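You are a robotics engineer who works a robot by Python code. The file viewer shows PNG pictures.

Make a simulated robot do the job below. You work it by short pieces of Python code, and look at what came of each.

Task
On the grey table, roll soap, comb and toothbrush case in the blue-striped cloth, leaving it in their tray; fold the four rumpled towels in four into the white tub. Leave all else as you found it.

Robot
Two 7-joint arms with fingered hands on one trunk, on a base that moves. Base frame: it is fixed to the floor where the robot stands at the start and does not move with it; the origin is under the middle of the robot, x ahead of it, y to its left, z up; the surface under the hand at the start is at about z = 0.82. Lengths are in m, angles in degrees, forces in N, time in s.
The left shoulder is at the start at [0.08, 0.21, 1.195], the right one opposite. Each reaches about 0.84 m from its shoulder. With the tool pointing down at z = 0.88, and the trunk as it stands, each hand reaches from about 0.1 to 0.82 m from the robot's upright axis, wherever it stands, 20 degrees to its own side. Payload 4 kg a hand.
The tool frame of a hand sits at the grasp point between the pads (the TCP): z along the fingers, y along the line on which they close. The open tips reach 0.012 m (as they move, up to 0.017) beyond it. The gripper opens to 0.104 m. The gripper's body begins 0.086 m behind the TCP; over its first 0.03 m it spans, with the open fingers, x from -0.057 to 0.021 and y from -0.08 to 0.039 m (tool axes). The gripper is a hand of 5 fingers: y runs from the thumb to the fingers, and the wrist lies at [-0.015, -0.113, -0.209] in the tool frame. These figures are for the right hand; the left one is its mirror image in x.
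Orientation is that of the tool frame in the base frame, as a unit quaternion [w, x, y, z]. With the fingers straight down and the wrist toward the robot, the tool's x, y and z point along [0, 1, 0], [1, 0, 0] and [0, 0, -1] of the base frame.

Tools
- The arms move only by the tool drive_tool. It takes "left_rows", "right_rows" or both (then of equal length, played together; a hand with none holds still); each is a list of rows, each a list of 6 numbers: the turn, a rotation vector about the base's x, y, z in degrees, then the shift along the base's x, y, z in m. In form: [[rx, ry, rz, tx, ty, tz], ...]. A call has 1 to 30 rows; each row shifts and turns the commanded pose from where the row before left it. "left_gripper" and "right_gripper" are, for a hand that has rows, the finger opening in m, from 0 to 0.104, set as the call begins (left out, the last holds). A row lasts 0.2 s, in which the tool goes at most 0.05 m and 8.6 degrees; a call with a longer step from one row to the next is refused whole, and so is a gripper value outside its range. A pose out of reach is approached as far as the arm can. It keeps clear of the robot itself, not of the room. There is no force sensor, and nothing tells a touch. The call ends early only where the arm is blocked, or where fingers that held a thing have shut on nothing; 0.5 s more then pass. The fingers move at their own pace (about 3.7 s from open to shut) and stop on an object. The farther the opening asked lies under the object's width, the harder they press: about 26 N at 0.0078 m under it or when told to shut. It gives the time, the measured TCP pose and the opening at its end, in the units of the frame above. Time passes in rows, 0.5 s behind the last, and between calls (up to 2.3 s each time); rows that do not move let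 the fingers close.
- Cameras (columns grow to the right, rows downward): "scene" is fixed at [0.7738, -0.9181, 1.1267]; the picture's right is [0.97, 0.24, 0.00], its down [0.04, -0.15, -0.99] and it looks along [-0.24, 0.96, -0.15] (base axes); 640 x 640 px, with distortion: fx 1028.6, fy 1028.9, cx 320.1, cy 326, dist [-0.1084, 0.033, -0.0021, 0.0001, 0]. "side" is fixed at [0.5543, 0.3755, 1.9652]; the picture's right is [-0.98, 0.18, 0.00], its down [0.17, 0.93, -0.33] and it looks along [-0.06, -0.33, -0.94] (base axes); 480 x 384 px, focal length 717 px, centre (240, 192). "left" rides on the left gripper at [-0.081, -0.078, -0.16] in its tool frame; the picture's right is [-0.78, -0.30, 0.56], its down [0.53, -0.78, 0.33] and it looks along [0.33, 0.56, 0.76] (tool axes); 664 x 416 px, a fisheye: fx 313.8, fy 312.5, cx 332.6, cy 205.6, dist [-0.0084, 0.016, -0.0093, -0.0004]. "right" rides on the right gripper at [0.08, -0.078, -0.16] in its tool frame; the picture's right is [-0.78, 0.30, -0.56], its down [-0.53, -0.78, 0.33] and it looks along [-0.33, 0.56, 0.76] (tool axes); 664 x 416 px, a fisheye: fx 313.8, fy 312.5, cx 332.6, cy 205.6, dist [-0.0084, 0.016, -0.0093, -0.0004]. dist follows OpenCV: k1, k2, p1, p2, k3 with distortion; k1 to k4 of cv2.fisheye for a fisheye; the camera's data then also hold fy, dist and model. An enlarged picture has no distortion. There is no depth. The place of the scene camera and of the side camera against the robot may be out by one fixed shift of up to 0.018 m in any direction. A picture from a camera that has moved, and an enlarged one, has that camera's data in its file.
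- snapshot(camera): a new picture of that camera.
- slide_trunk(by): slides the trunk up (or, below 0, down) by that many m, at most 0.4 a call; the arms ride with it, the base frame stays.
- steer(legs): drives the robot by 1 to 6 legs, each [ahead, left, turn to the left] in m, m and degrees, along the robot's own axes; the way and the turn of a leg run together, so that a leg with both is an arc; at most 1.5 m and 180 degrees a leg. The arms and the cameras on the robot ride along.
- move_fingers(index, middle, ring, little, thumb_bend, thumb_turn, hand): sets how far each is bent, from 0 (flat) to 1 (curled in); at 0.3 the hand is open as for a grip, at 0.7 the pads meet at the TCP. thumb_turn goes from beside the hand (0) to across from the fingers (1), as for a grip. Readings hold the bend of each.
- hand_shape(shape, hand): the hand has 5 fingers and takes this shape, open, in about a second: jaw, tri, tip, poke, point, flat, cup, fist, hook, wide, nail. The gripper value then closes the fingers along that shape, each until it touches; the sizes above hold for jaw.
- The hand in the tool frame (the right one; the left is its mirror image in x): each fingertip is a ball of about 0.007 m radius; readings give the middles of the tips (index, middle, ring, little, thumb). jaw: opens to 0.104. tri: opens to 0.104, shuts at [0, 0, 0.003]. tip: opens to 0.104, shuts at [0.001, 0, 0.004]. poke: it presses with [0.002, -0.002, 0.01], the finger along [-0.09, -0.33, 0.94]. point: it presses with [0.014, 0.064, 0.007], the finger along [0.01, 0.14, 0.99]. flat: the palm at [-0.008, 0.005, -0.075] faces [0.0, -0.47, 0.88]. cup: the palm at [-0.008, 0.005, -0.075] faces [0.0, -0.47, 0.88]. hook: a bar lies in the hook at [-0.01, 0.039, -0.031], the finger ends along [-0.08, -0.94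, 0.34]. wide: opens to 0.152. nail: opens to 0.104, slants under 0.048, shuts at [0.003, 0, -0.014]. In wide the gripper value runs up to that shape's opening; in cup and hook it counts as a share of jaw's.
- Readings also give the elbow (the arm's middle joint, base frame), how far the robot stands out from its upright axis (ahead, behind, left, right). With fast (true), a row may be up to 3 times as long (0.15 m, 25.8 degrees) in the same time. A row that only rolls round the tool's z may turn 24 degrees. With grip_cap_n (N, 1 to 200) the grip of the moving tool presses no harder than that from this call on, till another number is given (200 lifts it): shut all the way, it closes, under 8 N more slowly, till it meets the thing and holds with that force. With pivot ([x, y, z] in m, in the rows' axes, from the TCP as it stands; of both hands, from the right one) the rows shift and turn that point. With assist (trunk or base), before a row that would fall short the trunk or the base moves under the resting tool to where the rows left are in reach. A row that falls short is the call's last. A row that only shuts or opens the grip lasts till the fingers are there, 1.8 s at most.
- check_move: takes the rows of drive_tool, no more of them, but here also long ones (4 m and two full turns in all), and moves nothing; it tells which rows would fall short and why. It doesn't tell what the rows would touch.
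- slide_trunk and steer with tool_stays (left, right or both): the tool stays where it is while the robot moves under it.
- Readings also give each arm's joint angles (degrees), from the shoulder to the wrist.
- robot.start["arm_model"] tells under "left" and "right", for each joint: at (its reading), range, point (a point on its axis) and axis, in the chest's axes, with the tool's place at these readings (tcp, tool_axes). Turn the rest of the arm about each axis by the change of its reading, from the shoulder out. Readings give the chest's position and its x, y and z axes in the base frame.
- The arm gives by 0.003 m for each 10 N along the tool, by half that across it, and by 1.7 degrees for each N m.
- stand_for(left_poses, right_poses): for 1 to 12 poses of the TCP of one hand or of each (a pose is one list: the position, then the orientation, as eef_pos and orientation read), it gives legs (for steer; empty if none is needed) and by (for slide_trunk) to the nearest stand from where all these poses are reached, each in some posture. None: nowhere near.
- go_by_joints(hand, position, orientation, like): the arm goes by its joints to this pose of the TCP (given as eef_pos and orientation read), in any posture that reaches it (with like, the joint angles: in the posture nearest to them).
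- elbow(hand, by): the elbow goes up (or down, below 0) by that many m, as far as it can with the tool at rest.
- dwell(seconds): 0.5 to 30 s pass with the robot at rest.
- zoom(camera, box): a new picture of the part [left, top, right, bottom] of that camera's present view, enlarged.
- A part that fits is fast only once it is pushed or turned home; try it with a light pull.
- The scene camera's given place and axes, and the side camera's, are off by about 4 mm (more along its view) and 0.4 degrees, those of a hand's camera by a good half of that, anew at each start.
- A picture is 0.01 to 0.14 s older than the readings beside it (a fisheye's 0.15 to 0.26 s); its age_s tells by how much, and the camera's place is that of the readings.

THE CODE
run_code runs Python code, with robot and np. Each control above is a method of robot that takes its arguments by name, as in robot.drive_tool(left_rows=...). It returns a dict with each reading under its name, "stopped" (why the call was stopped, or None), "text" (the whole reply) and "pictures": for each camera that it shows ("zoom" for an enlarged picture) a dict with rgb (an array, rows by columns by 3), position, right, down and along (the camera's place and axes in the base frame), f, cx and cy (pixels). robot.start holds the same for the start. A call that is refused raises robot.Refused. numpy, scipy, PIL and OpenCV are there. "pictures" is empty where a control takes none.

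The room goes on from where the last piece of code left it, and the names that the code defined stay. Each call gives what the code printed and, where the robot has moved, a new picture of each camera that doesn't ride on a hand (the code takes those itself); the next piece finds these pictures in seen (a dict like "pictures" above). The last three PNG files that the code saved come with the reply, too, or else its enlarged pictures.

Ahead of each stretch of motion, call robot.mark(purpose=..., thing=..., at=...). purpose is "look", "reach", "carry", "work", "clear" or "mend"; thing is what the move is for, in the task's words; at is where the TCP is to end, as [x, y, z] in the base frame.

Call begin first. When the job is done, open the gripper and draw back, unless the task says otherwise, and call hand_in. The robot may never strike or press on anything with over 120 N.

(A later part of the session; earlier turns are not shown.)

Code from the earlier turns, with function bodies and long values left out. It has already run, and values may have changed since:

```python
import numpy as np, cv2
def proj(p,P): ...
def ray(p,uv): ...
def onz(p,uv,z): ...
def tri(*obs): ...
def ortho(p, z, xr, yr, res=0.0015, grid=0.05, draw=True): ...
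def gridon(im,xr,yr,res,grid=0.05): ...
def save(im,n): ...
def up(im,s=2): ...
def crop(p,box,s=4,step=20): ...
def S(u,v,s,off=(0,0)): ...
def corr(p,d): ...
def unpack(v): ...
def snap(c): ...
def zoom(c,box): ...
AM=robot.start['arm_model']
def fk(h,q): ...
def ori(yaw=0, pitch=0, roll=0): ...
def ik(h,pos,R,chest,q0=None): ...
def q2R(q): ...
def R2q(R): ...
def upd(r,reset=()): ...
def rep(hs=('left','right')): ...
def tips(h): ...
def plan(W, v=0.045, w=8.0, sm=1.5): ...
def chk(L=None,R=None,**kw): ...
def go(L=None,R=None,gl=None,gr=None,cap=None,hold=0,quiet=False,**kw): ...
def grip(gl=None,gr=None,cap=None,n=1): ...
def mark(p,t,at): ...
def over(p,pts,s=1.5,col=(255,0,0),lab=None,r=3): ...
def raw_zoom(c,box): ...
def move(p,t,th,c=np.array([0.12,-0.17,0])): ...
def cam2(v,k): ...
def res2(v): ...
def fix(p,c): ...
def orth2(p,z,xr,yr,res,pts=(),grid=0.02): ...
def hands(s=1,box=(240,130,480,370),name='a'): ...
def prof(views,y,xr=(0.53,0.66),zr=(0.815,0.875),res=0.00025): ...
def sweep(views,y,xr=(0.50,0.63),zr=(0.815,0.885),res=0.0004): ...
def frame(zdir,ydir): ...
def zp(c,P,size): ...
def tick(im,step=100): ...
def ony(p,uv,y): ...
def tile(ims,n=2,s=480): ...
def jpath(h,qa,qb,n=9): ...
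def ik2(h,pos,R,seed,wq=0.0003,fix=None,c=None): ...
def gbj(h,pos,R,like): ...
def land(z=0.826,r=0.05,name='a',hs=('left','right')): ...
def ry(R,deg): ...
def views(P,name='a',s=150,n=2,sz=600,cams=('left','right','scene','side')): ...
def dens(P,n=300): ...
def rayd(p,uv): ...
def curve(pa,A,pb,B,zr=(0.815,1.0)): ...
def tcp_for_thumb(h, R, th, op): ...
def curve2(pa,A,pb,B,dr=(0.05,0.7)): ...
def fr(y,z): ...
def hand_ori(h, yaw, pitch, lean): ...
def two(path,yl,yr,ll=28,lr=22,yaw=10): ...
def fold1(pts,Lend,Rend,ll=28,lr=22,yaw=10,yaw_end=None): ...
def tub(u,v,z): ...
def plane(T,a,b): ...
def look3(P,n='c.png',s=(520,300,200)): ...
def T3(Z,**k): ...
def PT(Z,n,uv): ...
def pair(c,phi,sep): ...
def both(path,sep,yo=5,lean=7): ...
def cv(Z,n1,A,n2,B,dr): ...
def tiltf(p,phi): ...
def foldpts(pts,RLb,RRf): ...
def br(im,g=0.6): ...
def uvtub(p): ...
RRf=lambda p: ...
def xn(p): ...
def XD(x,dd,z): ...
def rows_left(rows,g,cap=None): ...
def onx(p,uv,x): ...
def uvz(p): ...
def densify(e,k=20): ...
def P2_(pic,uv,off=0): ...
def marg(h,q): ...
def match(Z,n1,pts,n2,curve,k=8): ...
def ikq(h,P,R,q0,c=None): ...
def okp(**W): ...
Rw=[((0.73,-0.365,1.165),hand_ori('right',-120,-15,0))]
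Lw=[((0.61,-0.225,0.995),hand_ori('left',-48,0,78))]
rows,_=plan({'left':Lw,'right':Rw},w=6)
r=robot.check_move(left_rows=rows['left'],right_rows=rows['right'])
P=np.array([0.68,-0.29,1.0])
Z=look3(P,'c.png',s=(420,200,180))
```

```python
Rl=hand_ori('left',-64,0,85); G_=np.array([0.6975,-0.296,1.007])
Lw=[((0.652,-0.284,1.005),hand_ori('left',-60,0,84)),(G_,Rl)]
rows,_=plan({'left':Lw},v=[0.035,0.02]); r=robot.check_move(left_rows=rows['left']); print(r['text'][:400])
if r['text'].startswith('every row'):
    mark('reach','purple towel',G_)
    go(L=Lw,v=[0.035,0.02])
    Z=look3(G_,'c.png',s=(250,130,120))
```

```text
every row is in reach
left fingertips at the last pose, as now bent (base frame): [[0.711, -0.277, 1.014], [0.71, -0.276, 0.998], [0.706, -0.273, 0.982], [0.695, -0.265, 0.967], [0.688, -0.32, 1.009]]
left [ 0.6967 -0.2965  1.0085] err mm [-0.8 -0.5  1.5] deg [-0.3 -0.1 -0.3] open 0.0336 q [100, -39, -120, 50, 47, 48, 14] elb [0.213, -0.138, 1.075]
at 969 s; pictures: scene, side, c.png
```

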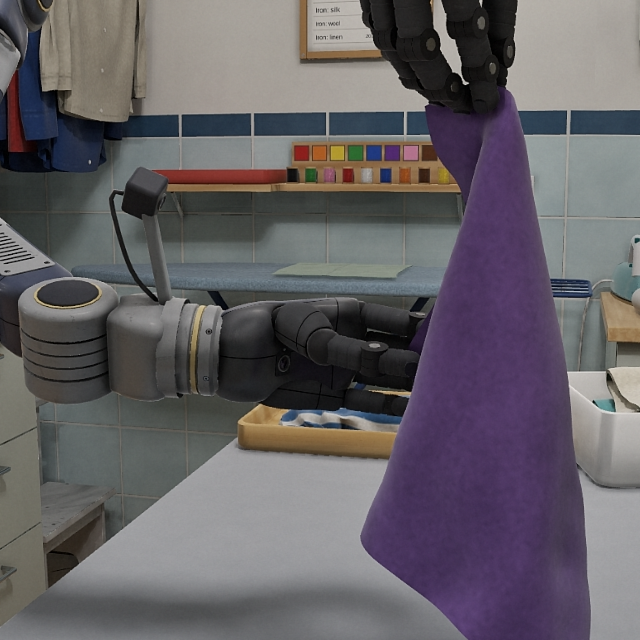

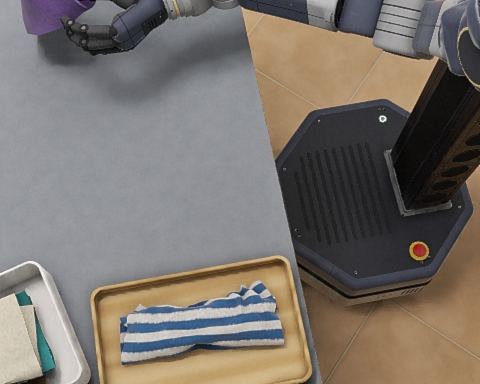

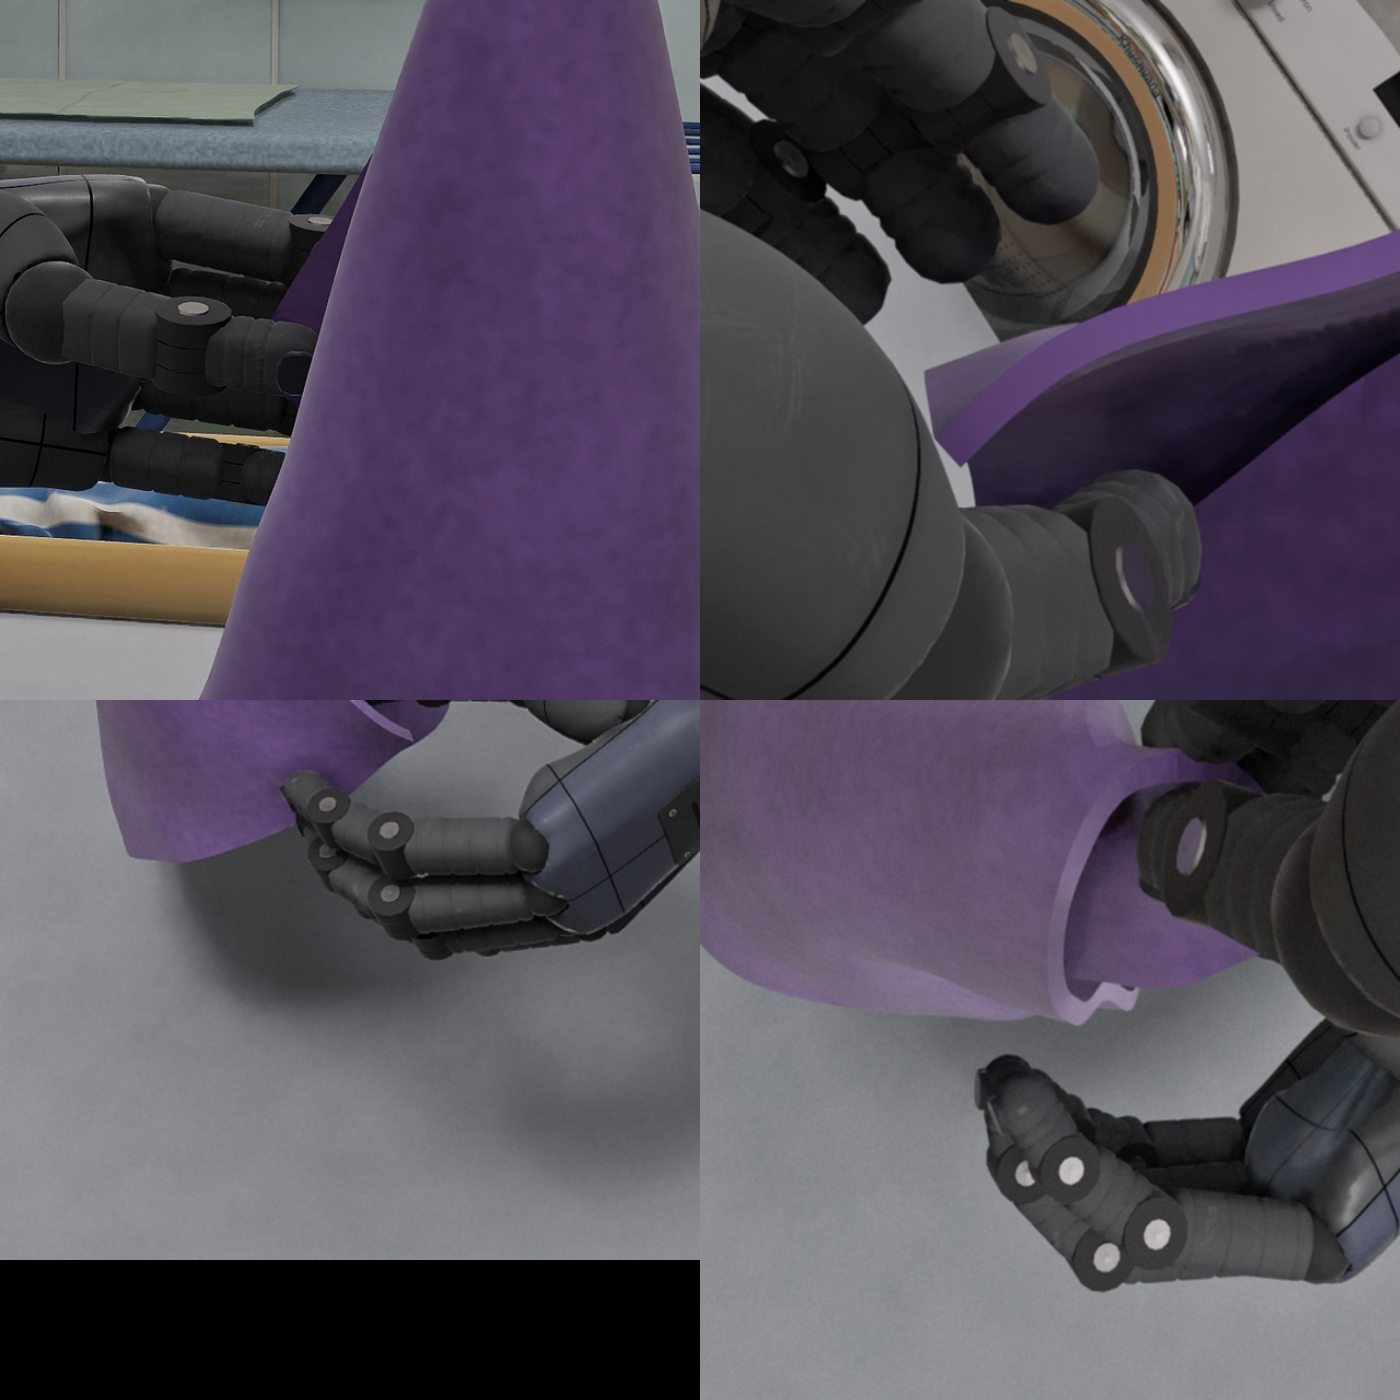

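```python
grip(gl=0,cap=15,n=2)
t=tips('left'); print(t.round(4),np.linalg.norm(t[0]-t[4]), np.linalg.norm(t[1]-t[4]))
Z=look3(G_,'c.png',s=(250,130,120))
```

```text
left [ 0.6966 -0.2964  1.0085] err mm [-0.9 -0.4  1.5] deg [-0.3 -0.1 -0.3] open 0.0 q [100, -39, -120, 50, 47, 48, 14] elb [0.213, -0.138, 1.075]
[[ 0.7016 -0.2957  1.0147]
 [ 0.7004 -0.2974  0.9953]
 [ 0.6939 -0.296   0.9819]
 [ 0.6827 -0.2883  0.9668]
 [ 0.6961 -0.3063  1.0085]] 0.013419761547806991 0.016450531906294124
at 974 s; pictures: scene, side, c.png
```

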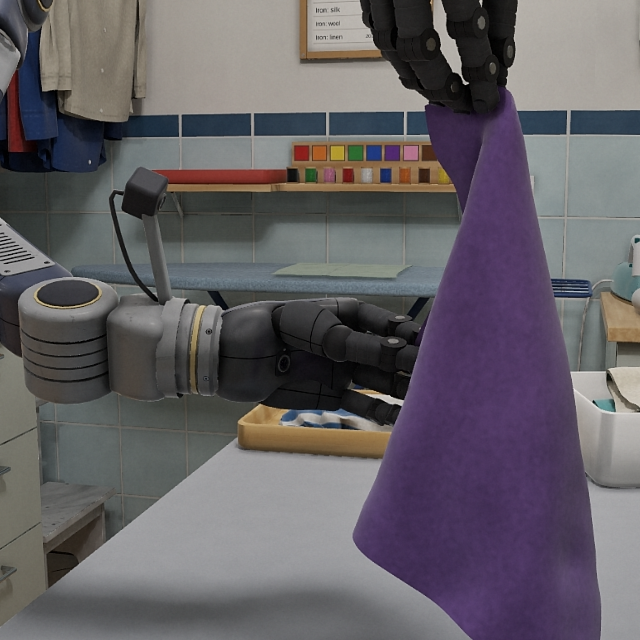

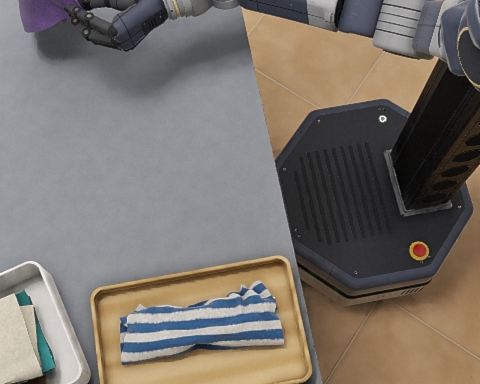

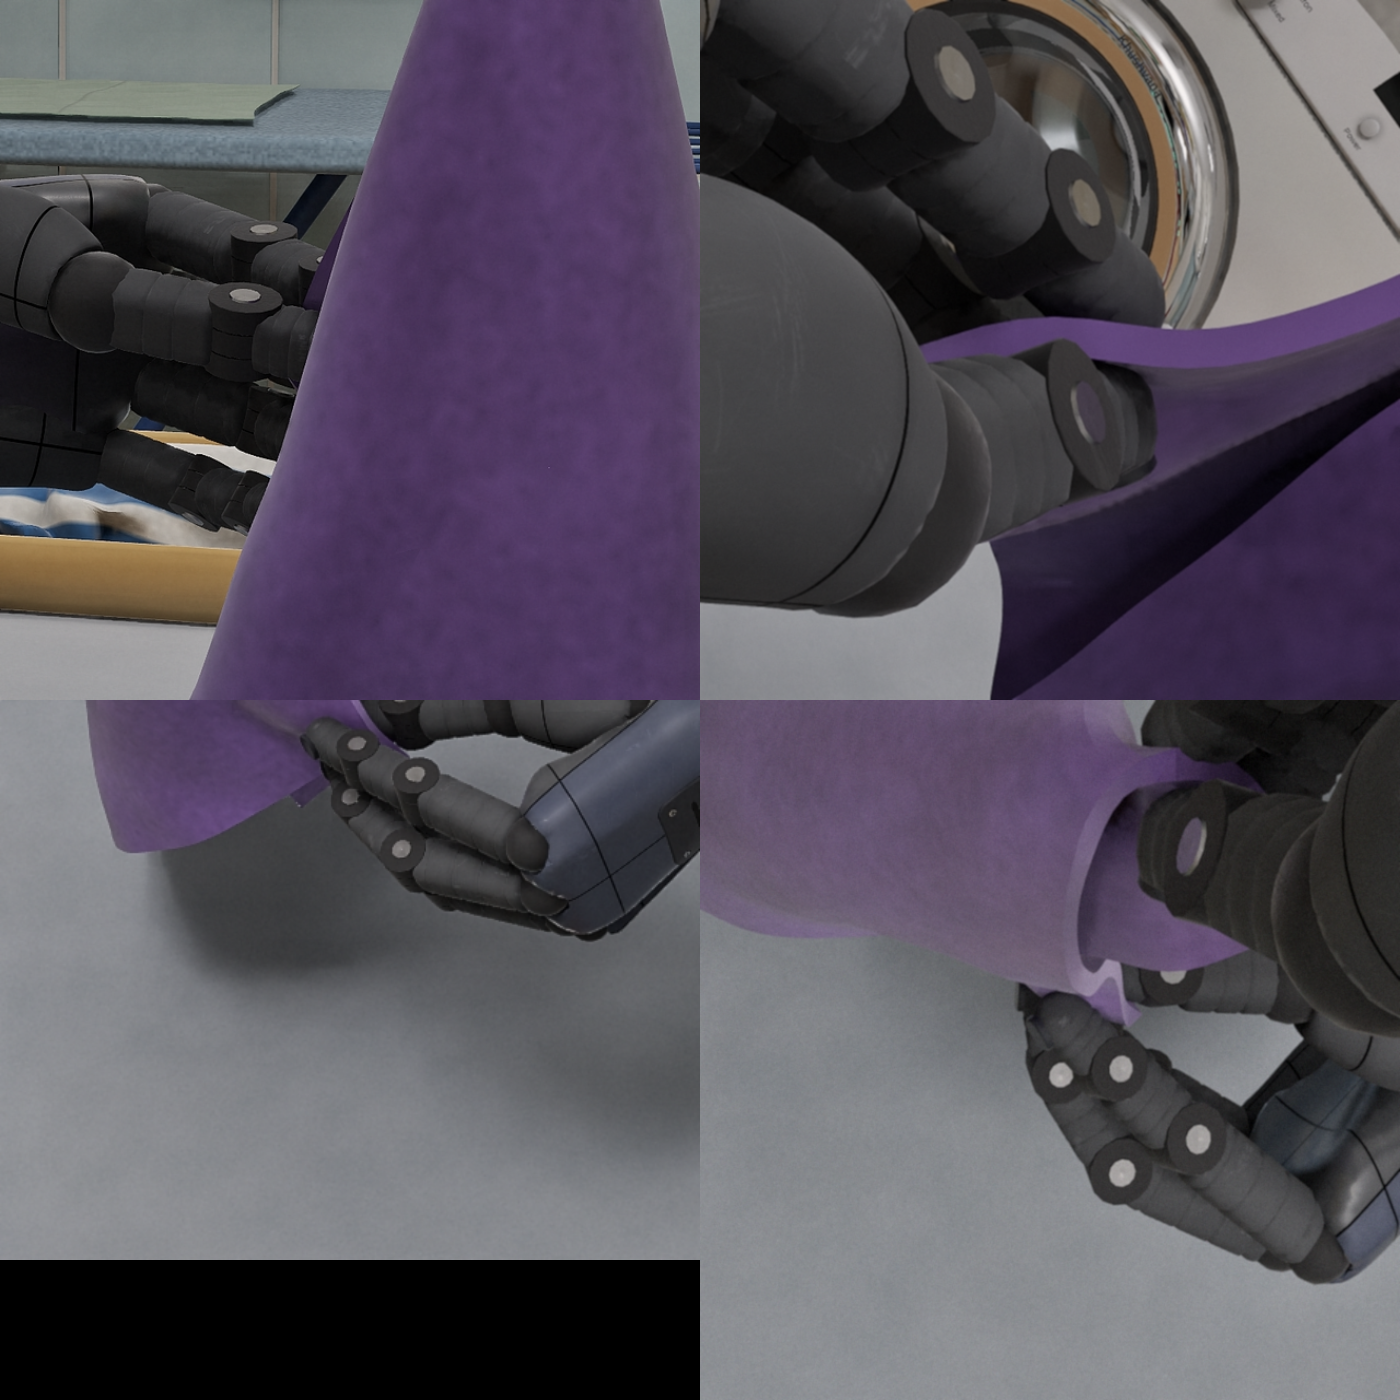

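```python
Rw=[((0.695,-0.34,1.16),hand_ori('right',-72,-8,5)),((0.625,-0.285,1.14),hand_ori('right',-32,0,12)),((0.546,-0.226,1.118),hand_ori('right',-8,0,16))]
Lw=[((0.675,-0.22,1.035),hand_ori('left',-35,0,72)),((0.635,-0.12,1.075),hand_ori('left',-5,0,50)),((0.579,-0.040,1.118),hand_ori('left',14,0,27))]
rows,ps=plan({'left':Lw,'right':Rw},v=0.035,w=7.5)
print([round(float(np.linalg.norm(a[0]-b[0])),3) for a,b in zip(ps['left'],ps['right'])])
r=robot.check_move(left_rows=rows['left'],right_rows=rows['right']); print(r['text'][:500])
if r['text'].startswith('every row'):
    mark('work','purple towel',Lw[-1][0])
    go(L=Lw,R=Rw,v=0.035,w=7.5)
    Z=look3((0.56,-0.14,1.0),'c.png',s=(500,380,300))
```

```text
[0.175, 0.175, 0.174, 0.173, 0.172, 0.172, 0.173, 0.174, 0.173, 0.172, 0.171, 0.172, 0.174, 0.177, 0.178, 0.179, 0.183, 0.187, 0.189]
left hand would fall short: row 12, 13, 14, 15, 16, 17, 18 (row 12: joint 1 at its end (1 is at the shoulder); short by 0.017 m and 5.0 degrees; another posture of the arm reaches the last pose; with assist the robot looks for a place from which the rows are in reach)
left fingertips at the last pose, as now bent (base frame): [[0.579, -0.049, 1.119], [0.581, -0.032, 1.111], [0.584, -0.017, 1.107], [0.59, 0.002, 1.111], [0.569, -0.039, 1.116]]
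right fingertips at the last pose, as now bent (base
at 974 s; pictures: scene, side
```

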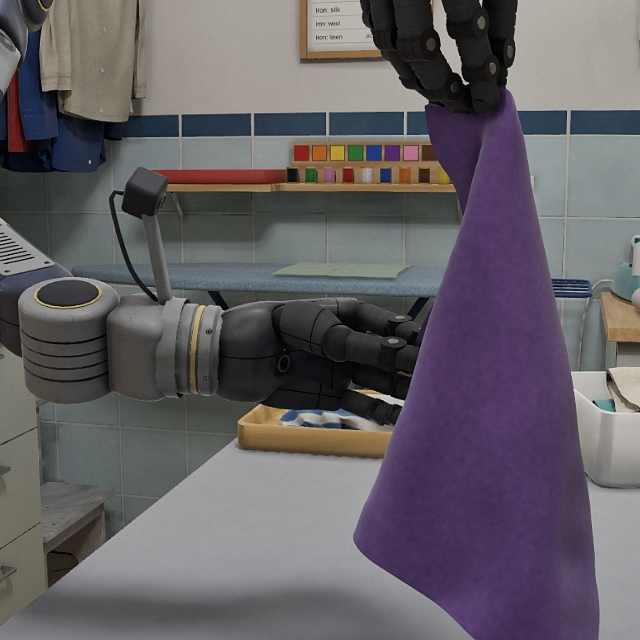

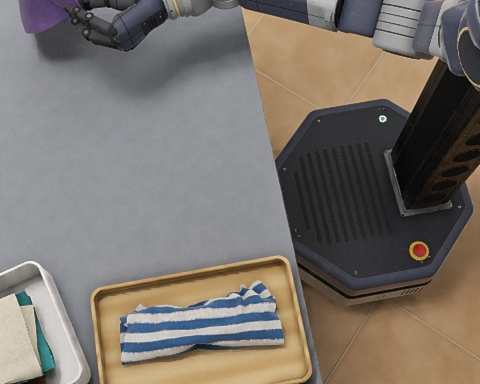

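```python
def test(Lw,Rw,v=0.04,w=8):
    rows,ps=plan({'left':Lw,'right':Rw},v=v,w=w); ds=[float(np.linalg.norm(a[0]-b[0])) for a,b in zip(ps['left'],ps['right'])]
    r=robot.check_move(left_rows=rows['left'][:30],right_rows=rows['right'][:30]); print(len(rows['left']),round(min(ds),3),round(max(ds),3),r['text'].split('\n')[0][:260]); return r['text'].startswith('every row')
A_L=[((0.665,-0.23,1.01),hand_ori('left',-42,0,80)),((0.65,-0.14,1.03),hand_ori('left',-2,3,70)),((0.62,-0.07,1.08),hand_ori('left',14,2,48)),((0.579,-0.040,1.118),hand_ori('left',14,0,27))]
A_R=[((0.70,-0.325,1.155),hand_ori('right',-80,-8,5)),((0.66,-0.28,1.145),hand_ori('right',-42,0,10)),((0.60,-0.245,1.13),hand_ori('right',-20,0,14)),((0.546,-0.226,1.118),hand_ori('right',-8,0,16))]
test(A_L,A_R)
B_L=[((0.665,-0.22,1.01),hand_ori('left',-40,0,85)),((0.67,-0.10,1.02),hand_ori('left',10,3,80)),((0.66,-0.04,1.07),hand_ori('left',25,2,55)),((0.579,-0.040,1.118),hand_ori('left',14,0,27))]
B_R=[((0.70,-0.315,1.155),hand_ori('right',-80,-8,5)),((0.67,-0.24,1.135),hand_ori('right',-42,0,10)),((0.63,-0.21,1.13),hand_ori('right',-20,0,14)),((0.546,-0.226,1.118),hand_ori('right',-8,0,16))]
test(B_L,B_R)
C_L=[((0.70,-0.22,1.02),hand_ori('left',-30,0,80)),((0.71,-0.12,1.05),hand_ori('left',5,3,60)),((0.68,-0.06,1.09),hand_ori('left',15,2,40)),((0.579,-0.040,1.118),hand_ori('left',14,0,27))]
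C_R=[((0.71,-0.325,1.16),hand_ori('right',-80,-8,5)),((0.69,-0.275,1.145),hand_ori('right',-42,0,10)),((0.65,-0.24,1.13),hand_ori('right',-20,0,14)),((0.546,-0.226,1.118),hand_ori('right',-8,0,16))]
test(C_L,C_R)
```

```text
18 0.175 0.189 left hand would fall short: row 11, 12, 13, 14, 15 (row 11: joint 1 at its end (1 is at the shoulder); short by 0.018 m and 7.0 degrees; another posture of the arm reaches the last pose; with assist the robot looks for a place from which the rows are in reach)
21 0.175 0.189 left hand would fall short: row 18, 20, 21 (row 18: the arm would meet the robot's body; short by 0.012 m and 4.0 degrees; another posture of the arm reaches the last pose; with assist the robot looks for a place from which the rows are in reach)
17 0.174 0.189 left hand would fall short: row 8, 9, 10, 11, 12, 13 (row 8: joint 1 at its end (1 is at the shoulder); short by 0.022 m and 8.0 degrees; another posture of the arm reaches the last pose; with assist the robot looks for a place from which the rows are in reach
at 974 s; pictures: scene, side
```

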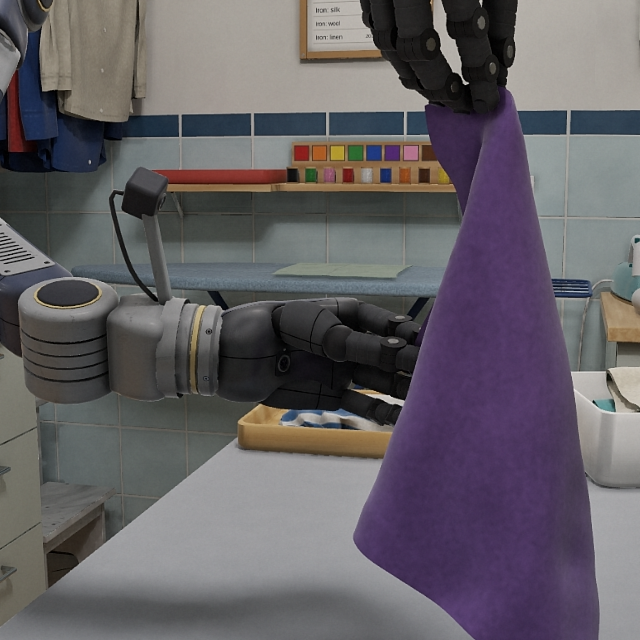

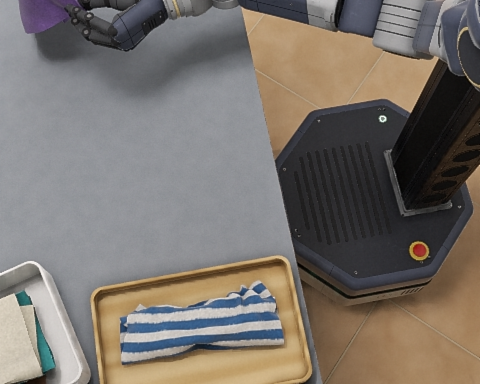

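```python
D_L=[((0.652,-0.282,1.005),hand_ori('left',-60,0,84)),((0.61,-0.222,0.997),hand_ori('left',-48,0,78)),((0.635,-0.10,0.995),hand_ori('left',8,5,68)),((0.615,-0.055,1.06),hand_ori('left',14,2,46)),((0.579,-0.040,1.118),hand_ori('left',14,0,27))]
D_R=[((0.695,-0.35,1.163),hand_ori('right',-100,-12,2)),((0.65,-0.305,1.152),hand_ori('right',-70,-8,6)),((0.62,-0.215,1.135),hand_ori('right',-32,0,12)),((0.585,-0.22,1.125),hand_ori('right',-18,0,15)),((0.546,-0.226,1.118),hand_ori('right',-8,0,16))]
test(D_L,D_R)
test(D_L[1:],D_R[1:])
E_L=[((0.60,-0.21,1.0),hand_ori('left',-42,0,78)),((0.585,-0.11,1.02),hand_ori('left',0,3,62)),((0.579,-0.040,1.118),hand_ori('left',14,0,27))]
E_R=[((0.65,-0.305,1.152),hand_ori('right',-70,-8,6)),((0.59,-0.245,1.135),hand_ori('right',-32,0,12)),((0.546,-0.226,1.118),hand_ori('right',-8,0,16))]
test(E_L,E_R)
print(AM['left']['axis'],AM['left']['at'])
```

```text
21 0.175 0.189 every row is in reach
20 0.175 0.189 every row is in reach
18 0.171 0.189 left hand would fall short: row 16, 17, 18 (row 16: the arm would meet the robot's body; short by 0.025 m and 8.0 degrees; another posture of the arm reaches the last pose; with assist the robot looks for a place from which the rows are in reach)
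[[-0.0021, -0.0003, 1.0], [0.9977, 0.0673, 0.0021], [0.0277, -0.4387, 0.8982], [0.4186, -0.8109, -0.4089], [-0.64, 0.0561, -0.7663], [-0.0471, -0.9983, -0.0337], [-0.6063, 0.0018, 0.7952]] [93.86, 26.07, -68.77, 136.94, 36.52, -102.78, 3.29]
at 974 s; pictures: scene, side
```

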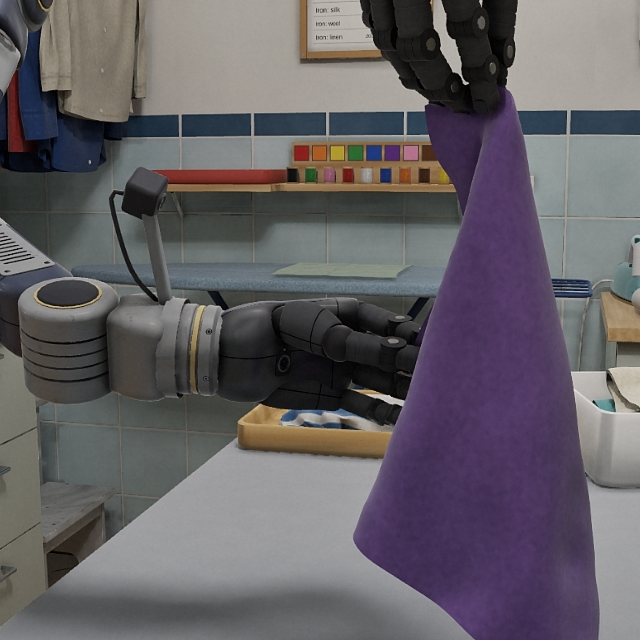

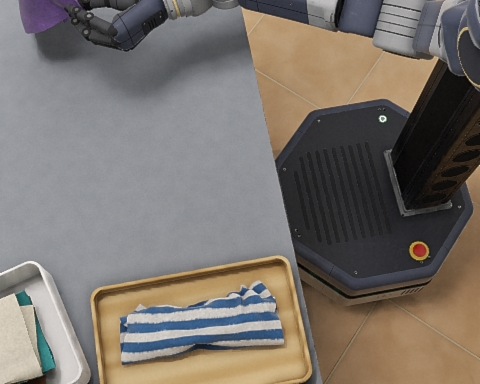

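```python
mark('work','purple towel',D_L[-1][0])
go(L=D_L[1:],R=D_R[1:],v=0.04,w=8)
Z=look3((0.56,-0.14,1.0),'c.png',s=(500,380,300))
```

```text
left [ 0.5779 -0.0411  1.1202] err mm [-1.1 -1.1  2.2] deg [-0.6  0.5 -0. ] open 0.0 q [66, 85, -90, 113, 85, -47, 42] elb [0.301, 0.325, 1.29]
right [ 0.5454 -0.2258  1.1181] err mm [-0.6  0.2  0.1] deg [ 0.  -0.1  0. ] open 0.0 q [38, 103, -97, 125, 56, -69, 111] elb [0.414, -0.574, 1.386]
at 980 s; pictures: scene, side, c.png
```

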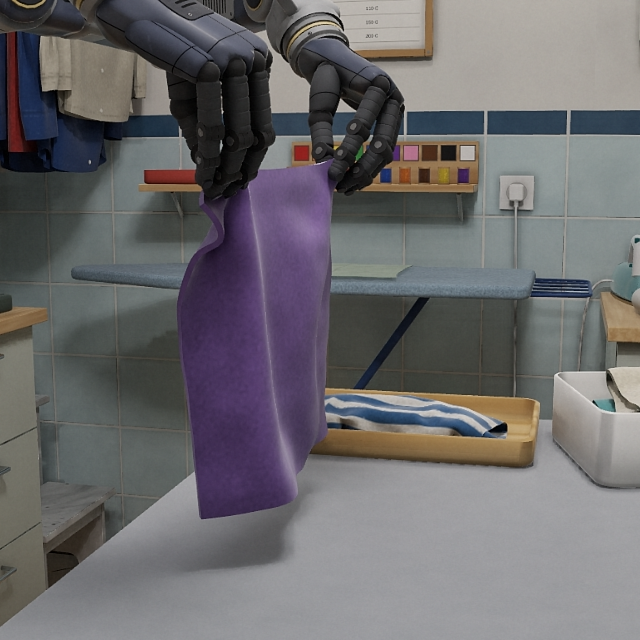

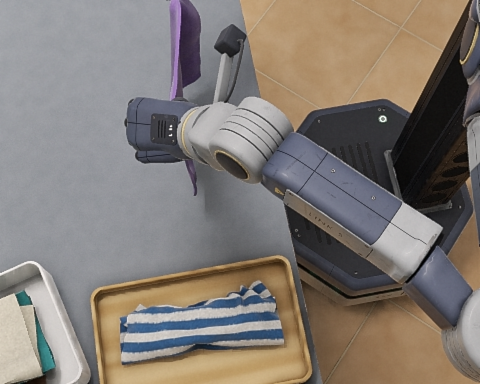

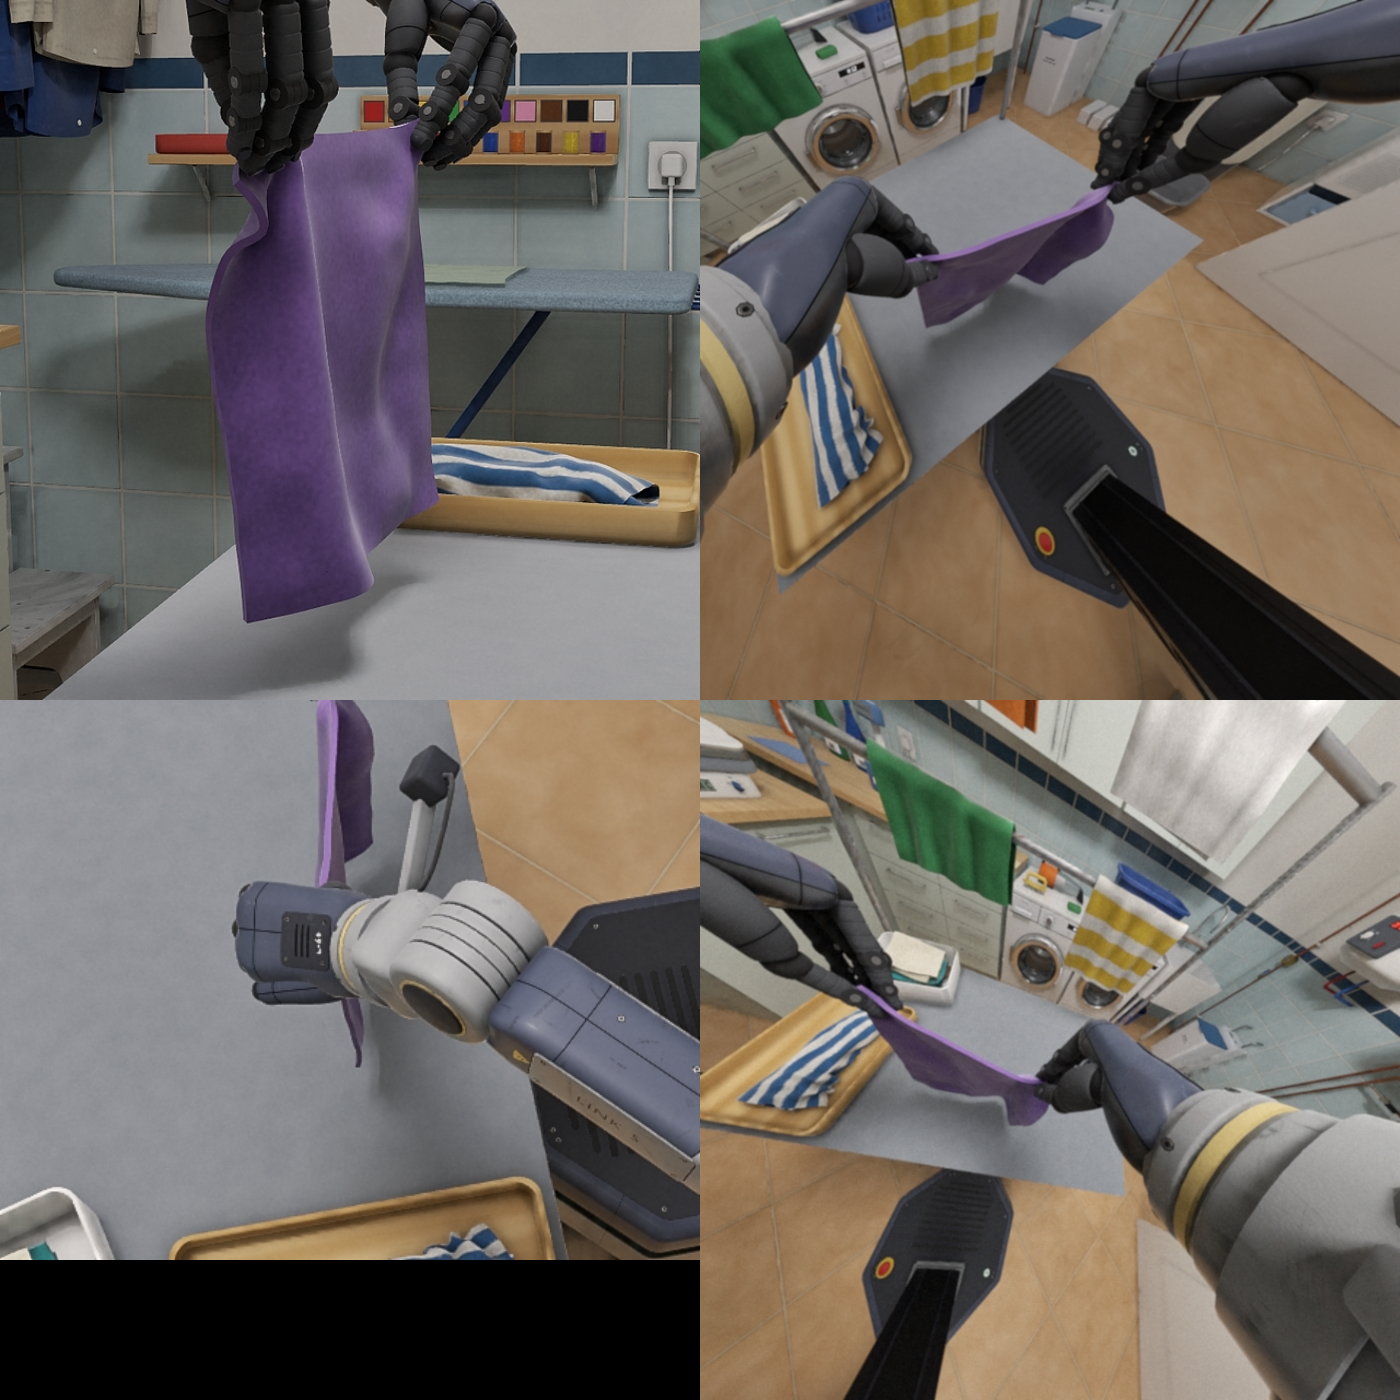

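```python
Z=look3((0.56,-0.14,1.0),'c.png',s=(460,220,300))
za=zp('scene',(0.555,-0.16,1.10),220); zb=zp('left',(0.55,-0.20,1.10),130); zd=zp('right',(0.56,-0.14,1.11),200); zc=zp('side',(0.555,-0.16,1.1),150)
Z1=(za,zb,zc,zd); save(tile([p['rgb'] for p in Z1],2,700),'d.png')
```

```text
at 983 s; pictures: c.png, d.png
```

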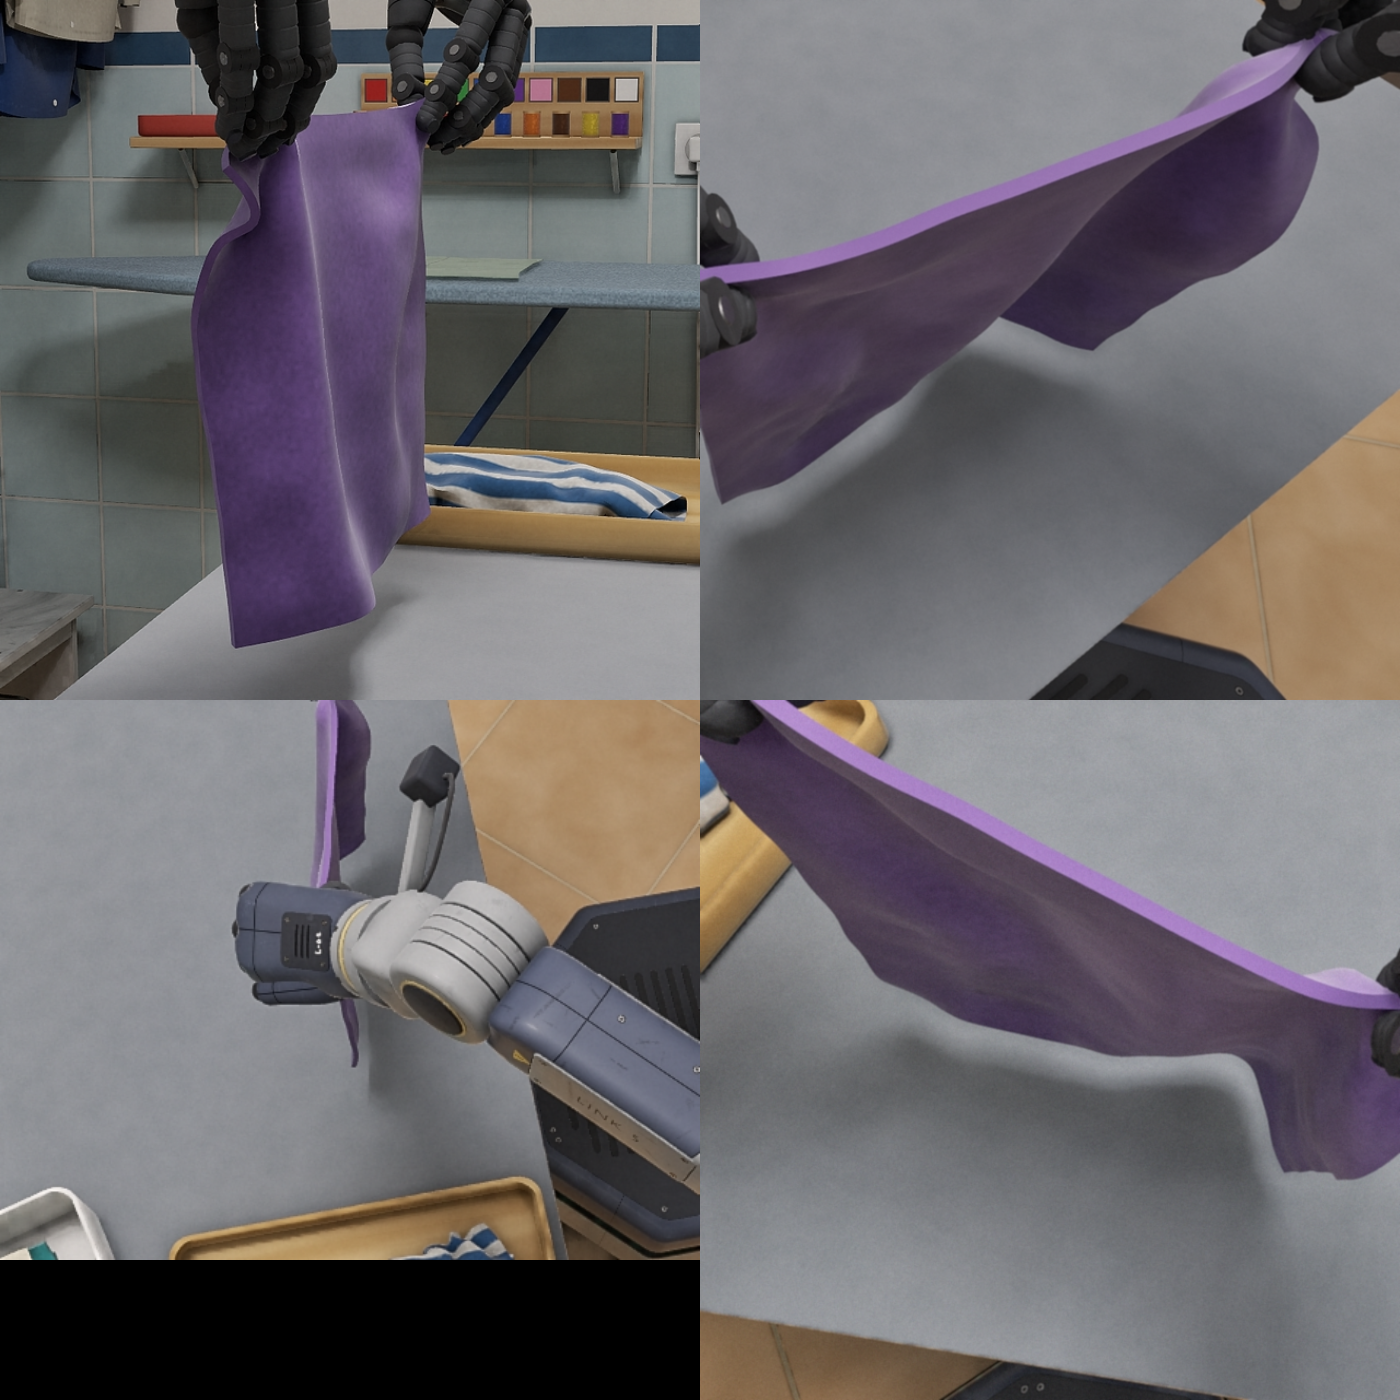

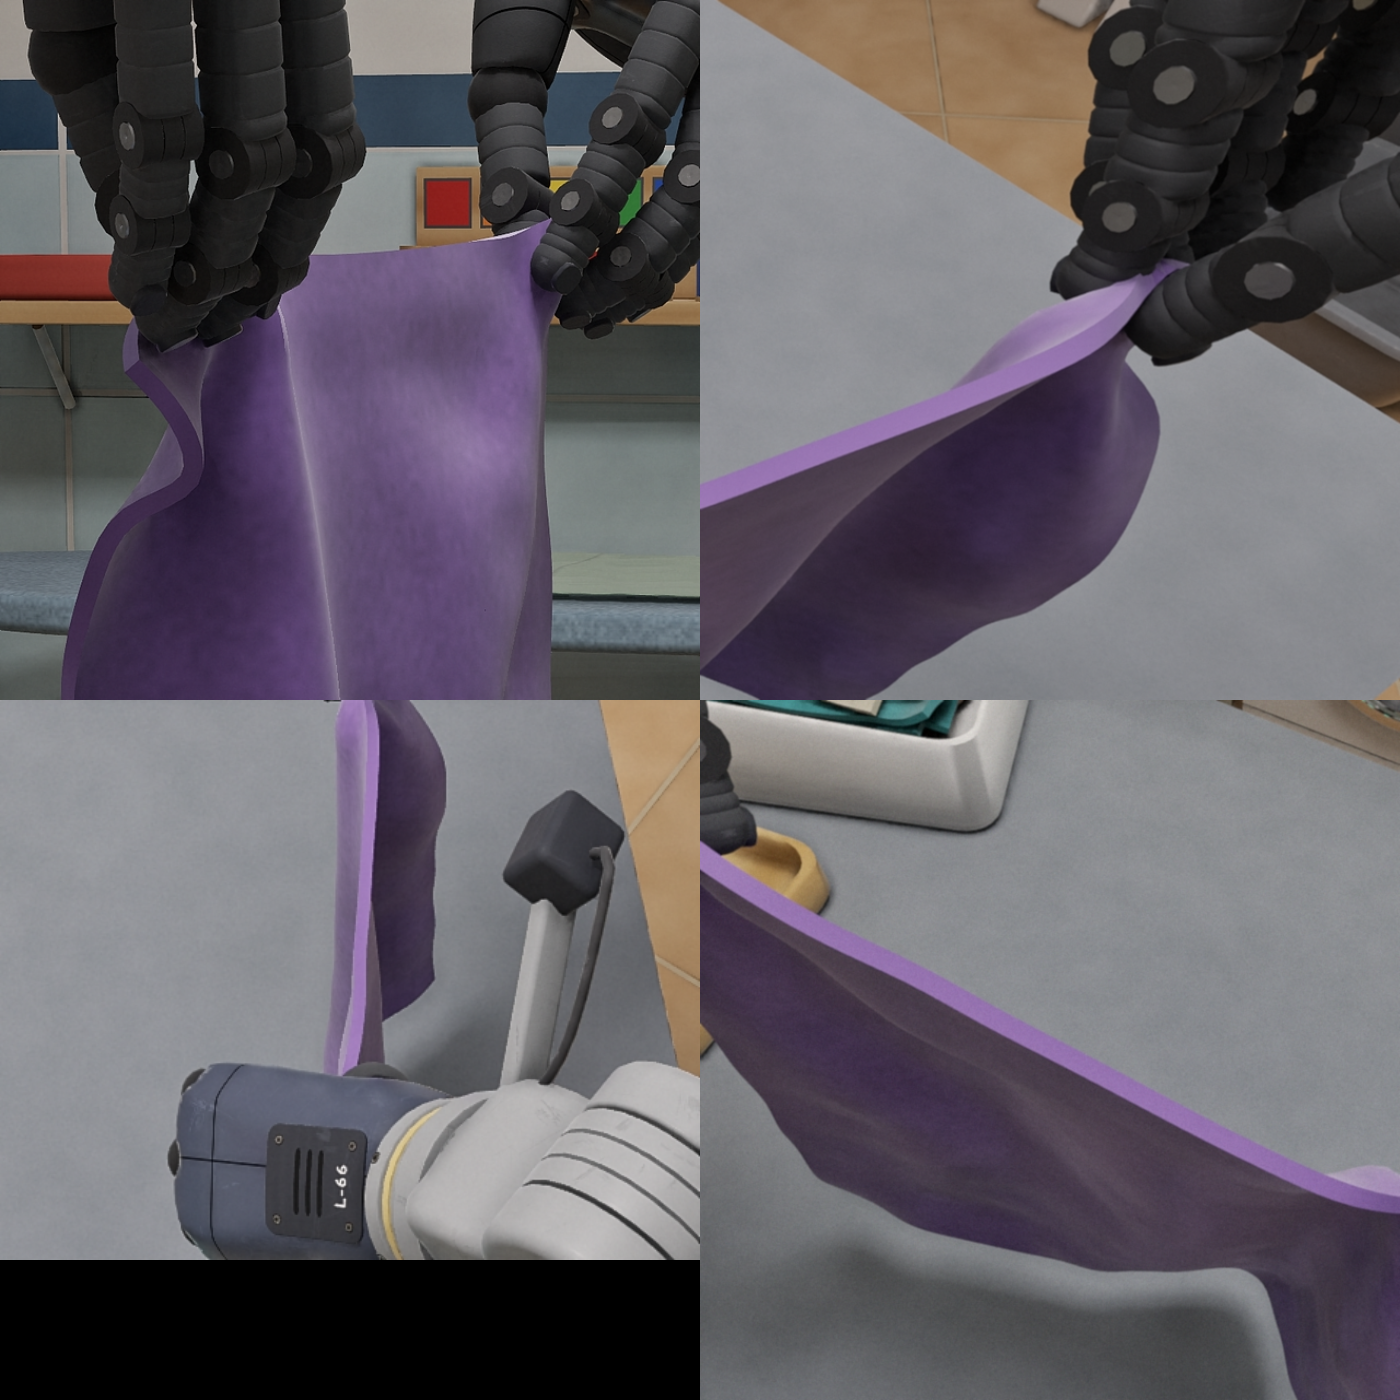

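```python
T3(Z,a=(235,647),b=(1093,349)); T3(Z,a=(429,516),b=(722,501),c=(355,1066)); T3(Z,a=(226,165),d=(1399,1000)) if False else None
Rw=[((0.5455,-0.228,1.10),hand_ori('right',-2,0,-4))]; Lw=[((0.579,-0.039,1.10),hand_ori('left',14,0,22))]
if test(Lw,Rw,w=6):
    mark('work','purple towel',Lw[-1][0])
    go(L=Lw,R=Rw,w=6)
    Z=look3((0.56,-0.14,0.98),'c.png',s=(480,240,300))
```

```text
[ 0.5243 -0.2316  0.8641] [0.001 0.001]
[ 0.5707 -0.0093  0.8759] [0.0023 0.0023 0.0016]
5 0.189 0.192 every row is in reach
left [ 0.5778 -0.0403  1.102 ] err mm [-1.2 -1.3  2. ] deg [-0.4  0.5  0.1] open 0.0 q [64, 86, -93, 114, 77, -47, 47] elb [0.312, 0.321, 1.295]
right [ 0.5448 -0.2277  1.1004] err mm [-0.7  0.3  0.4] deg [-0.1  0.  -0. ] open 0.0 q [23, 108, -102, 118, 64, -80, 101] elb [0.452, -0.506, 1.413]
at 985 s; pictures: scene, side, c.png
```

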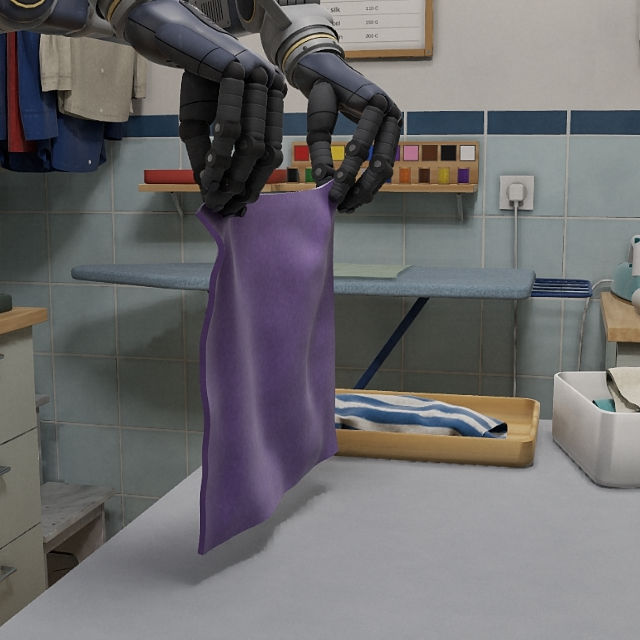

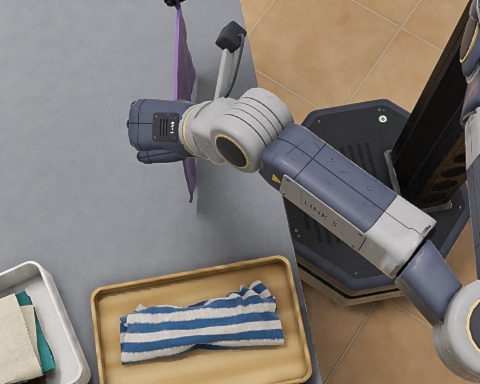

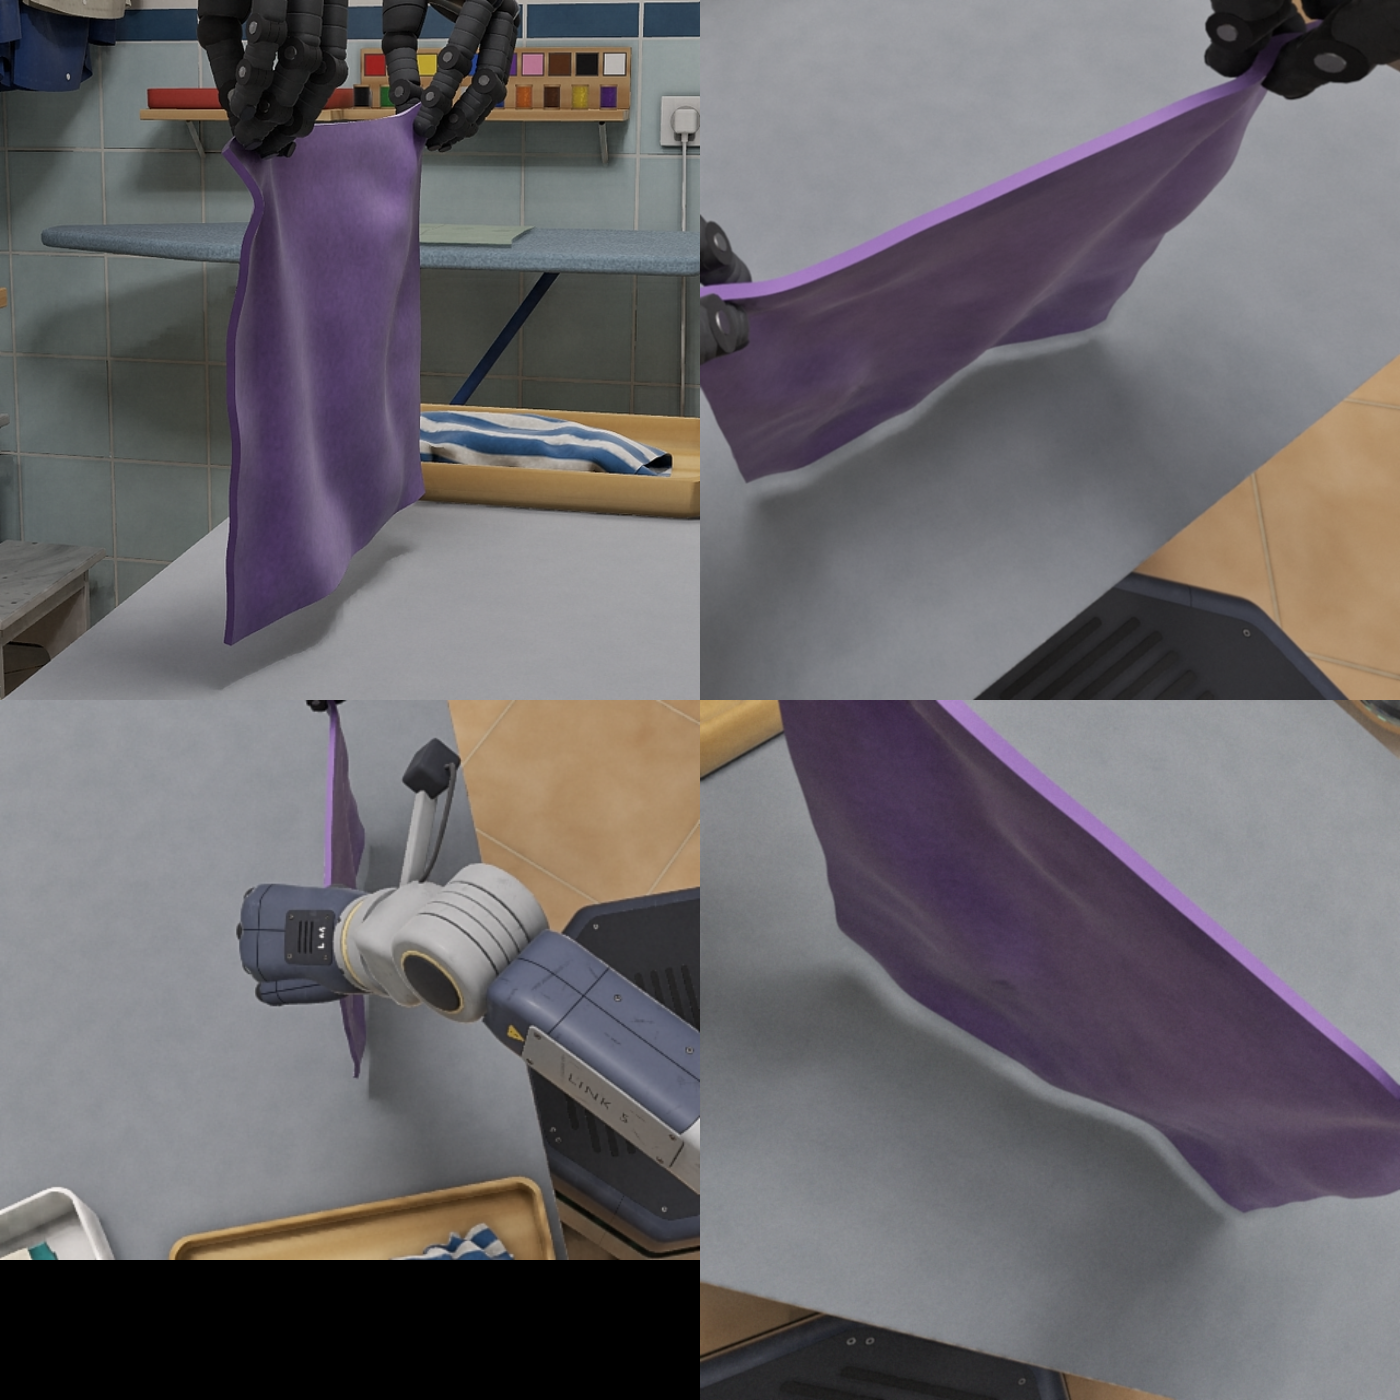

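```python
BR=T3(Z,a=(229,643),b=(1107,320),d=(1245,1212)); BL=T3(Z,a=(423,496),b=(748,482),c=(357,1077),d=(842,929))
phi=-10; n=np.array([np.cos(np.radians(phi)),np.sin(np.radians(phi)),0]); d=np.array([-n[1],n[0],0])
RLb=hand_ori('left',14,0,22); RRb=hand_ori('right',-2,0,-4)
l0=np.array([0.579,-0.039,0]); r0=np.array([0.5455,-0.228,0])
lay=[(0.002,1.064,0.009),(0.045,1.024,0.008),(0.115,0.974,0.006),(0.178,0.920,0.004)]
Lw=[(l0+s*n+[0,0,z],RLb) for s,z,e in lay]; Rw=[(r0+(s+(0.009-e))*n+[0,0,z+e],RRb) for s,z,e in lay]
if test(Lw,Rw,v=0.028):
    mark('work','purple towel',Lw[-1][0])
    go(L=Lw,R=Rw,v=0.028)
    Z=look3((0.62,-0.15,0.85),'c.png',s=(480,380,260))
```

```text
[ 0.5234 -0.2497  0.8463] [0.002  0.0024 0.0006]
[ 0.5691 -0.0014  0.8608] [0.0036 0.0035 0.0045 0.0073]
12 0.192 0.192 every row is in reach
left [ 0.7529 -0.0704  0.9212] err mm [-1.4 -0.5  1.2] deg [-0.5  0.2  0.2] open 0.0 q [32, 66, -96, 57, 87, -31, 13] elb [0.42, 0.205, 1.196]
right [ 0.7259 -0.2588  0.924 ] err mm [0.2 1.  0. ] deg [-0.2 -0.1 -0. ] open 0.0 q [16, 83, -121, 71, 48, -49, 84] elb [0.481, -0.476, 1.294]
at 988 s; pictures: scene, side, c.png
```

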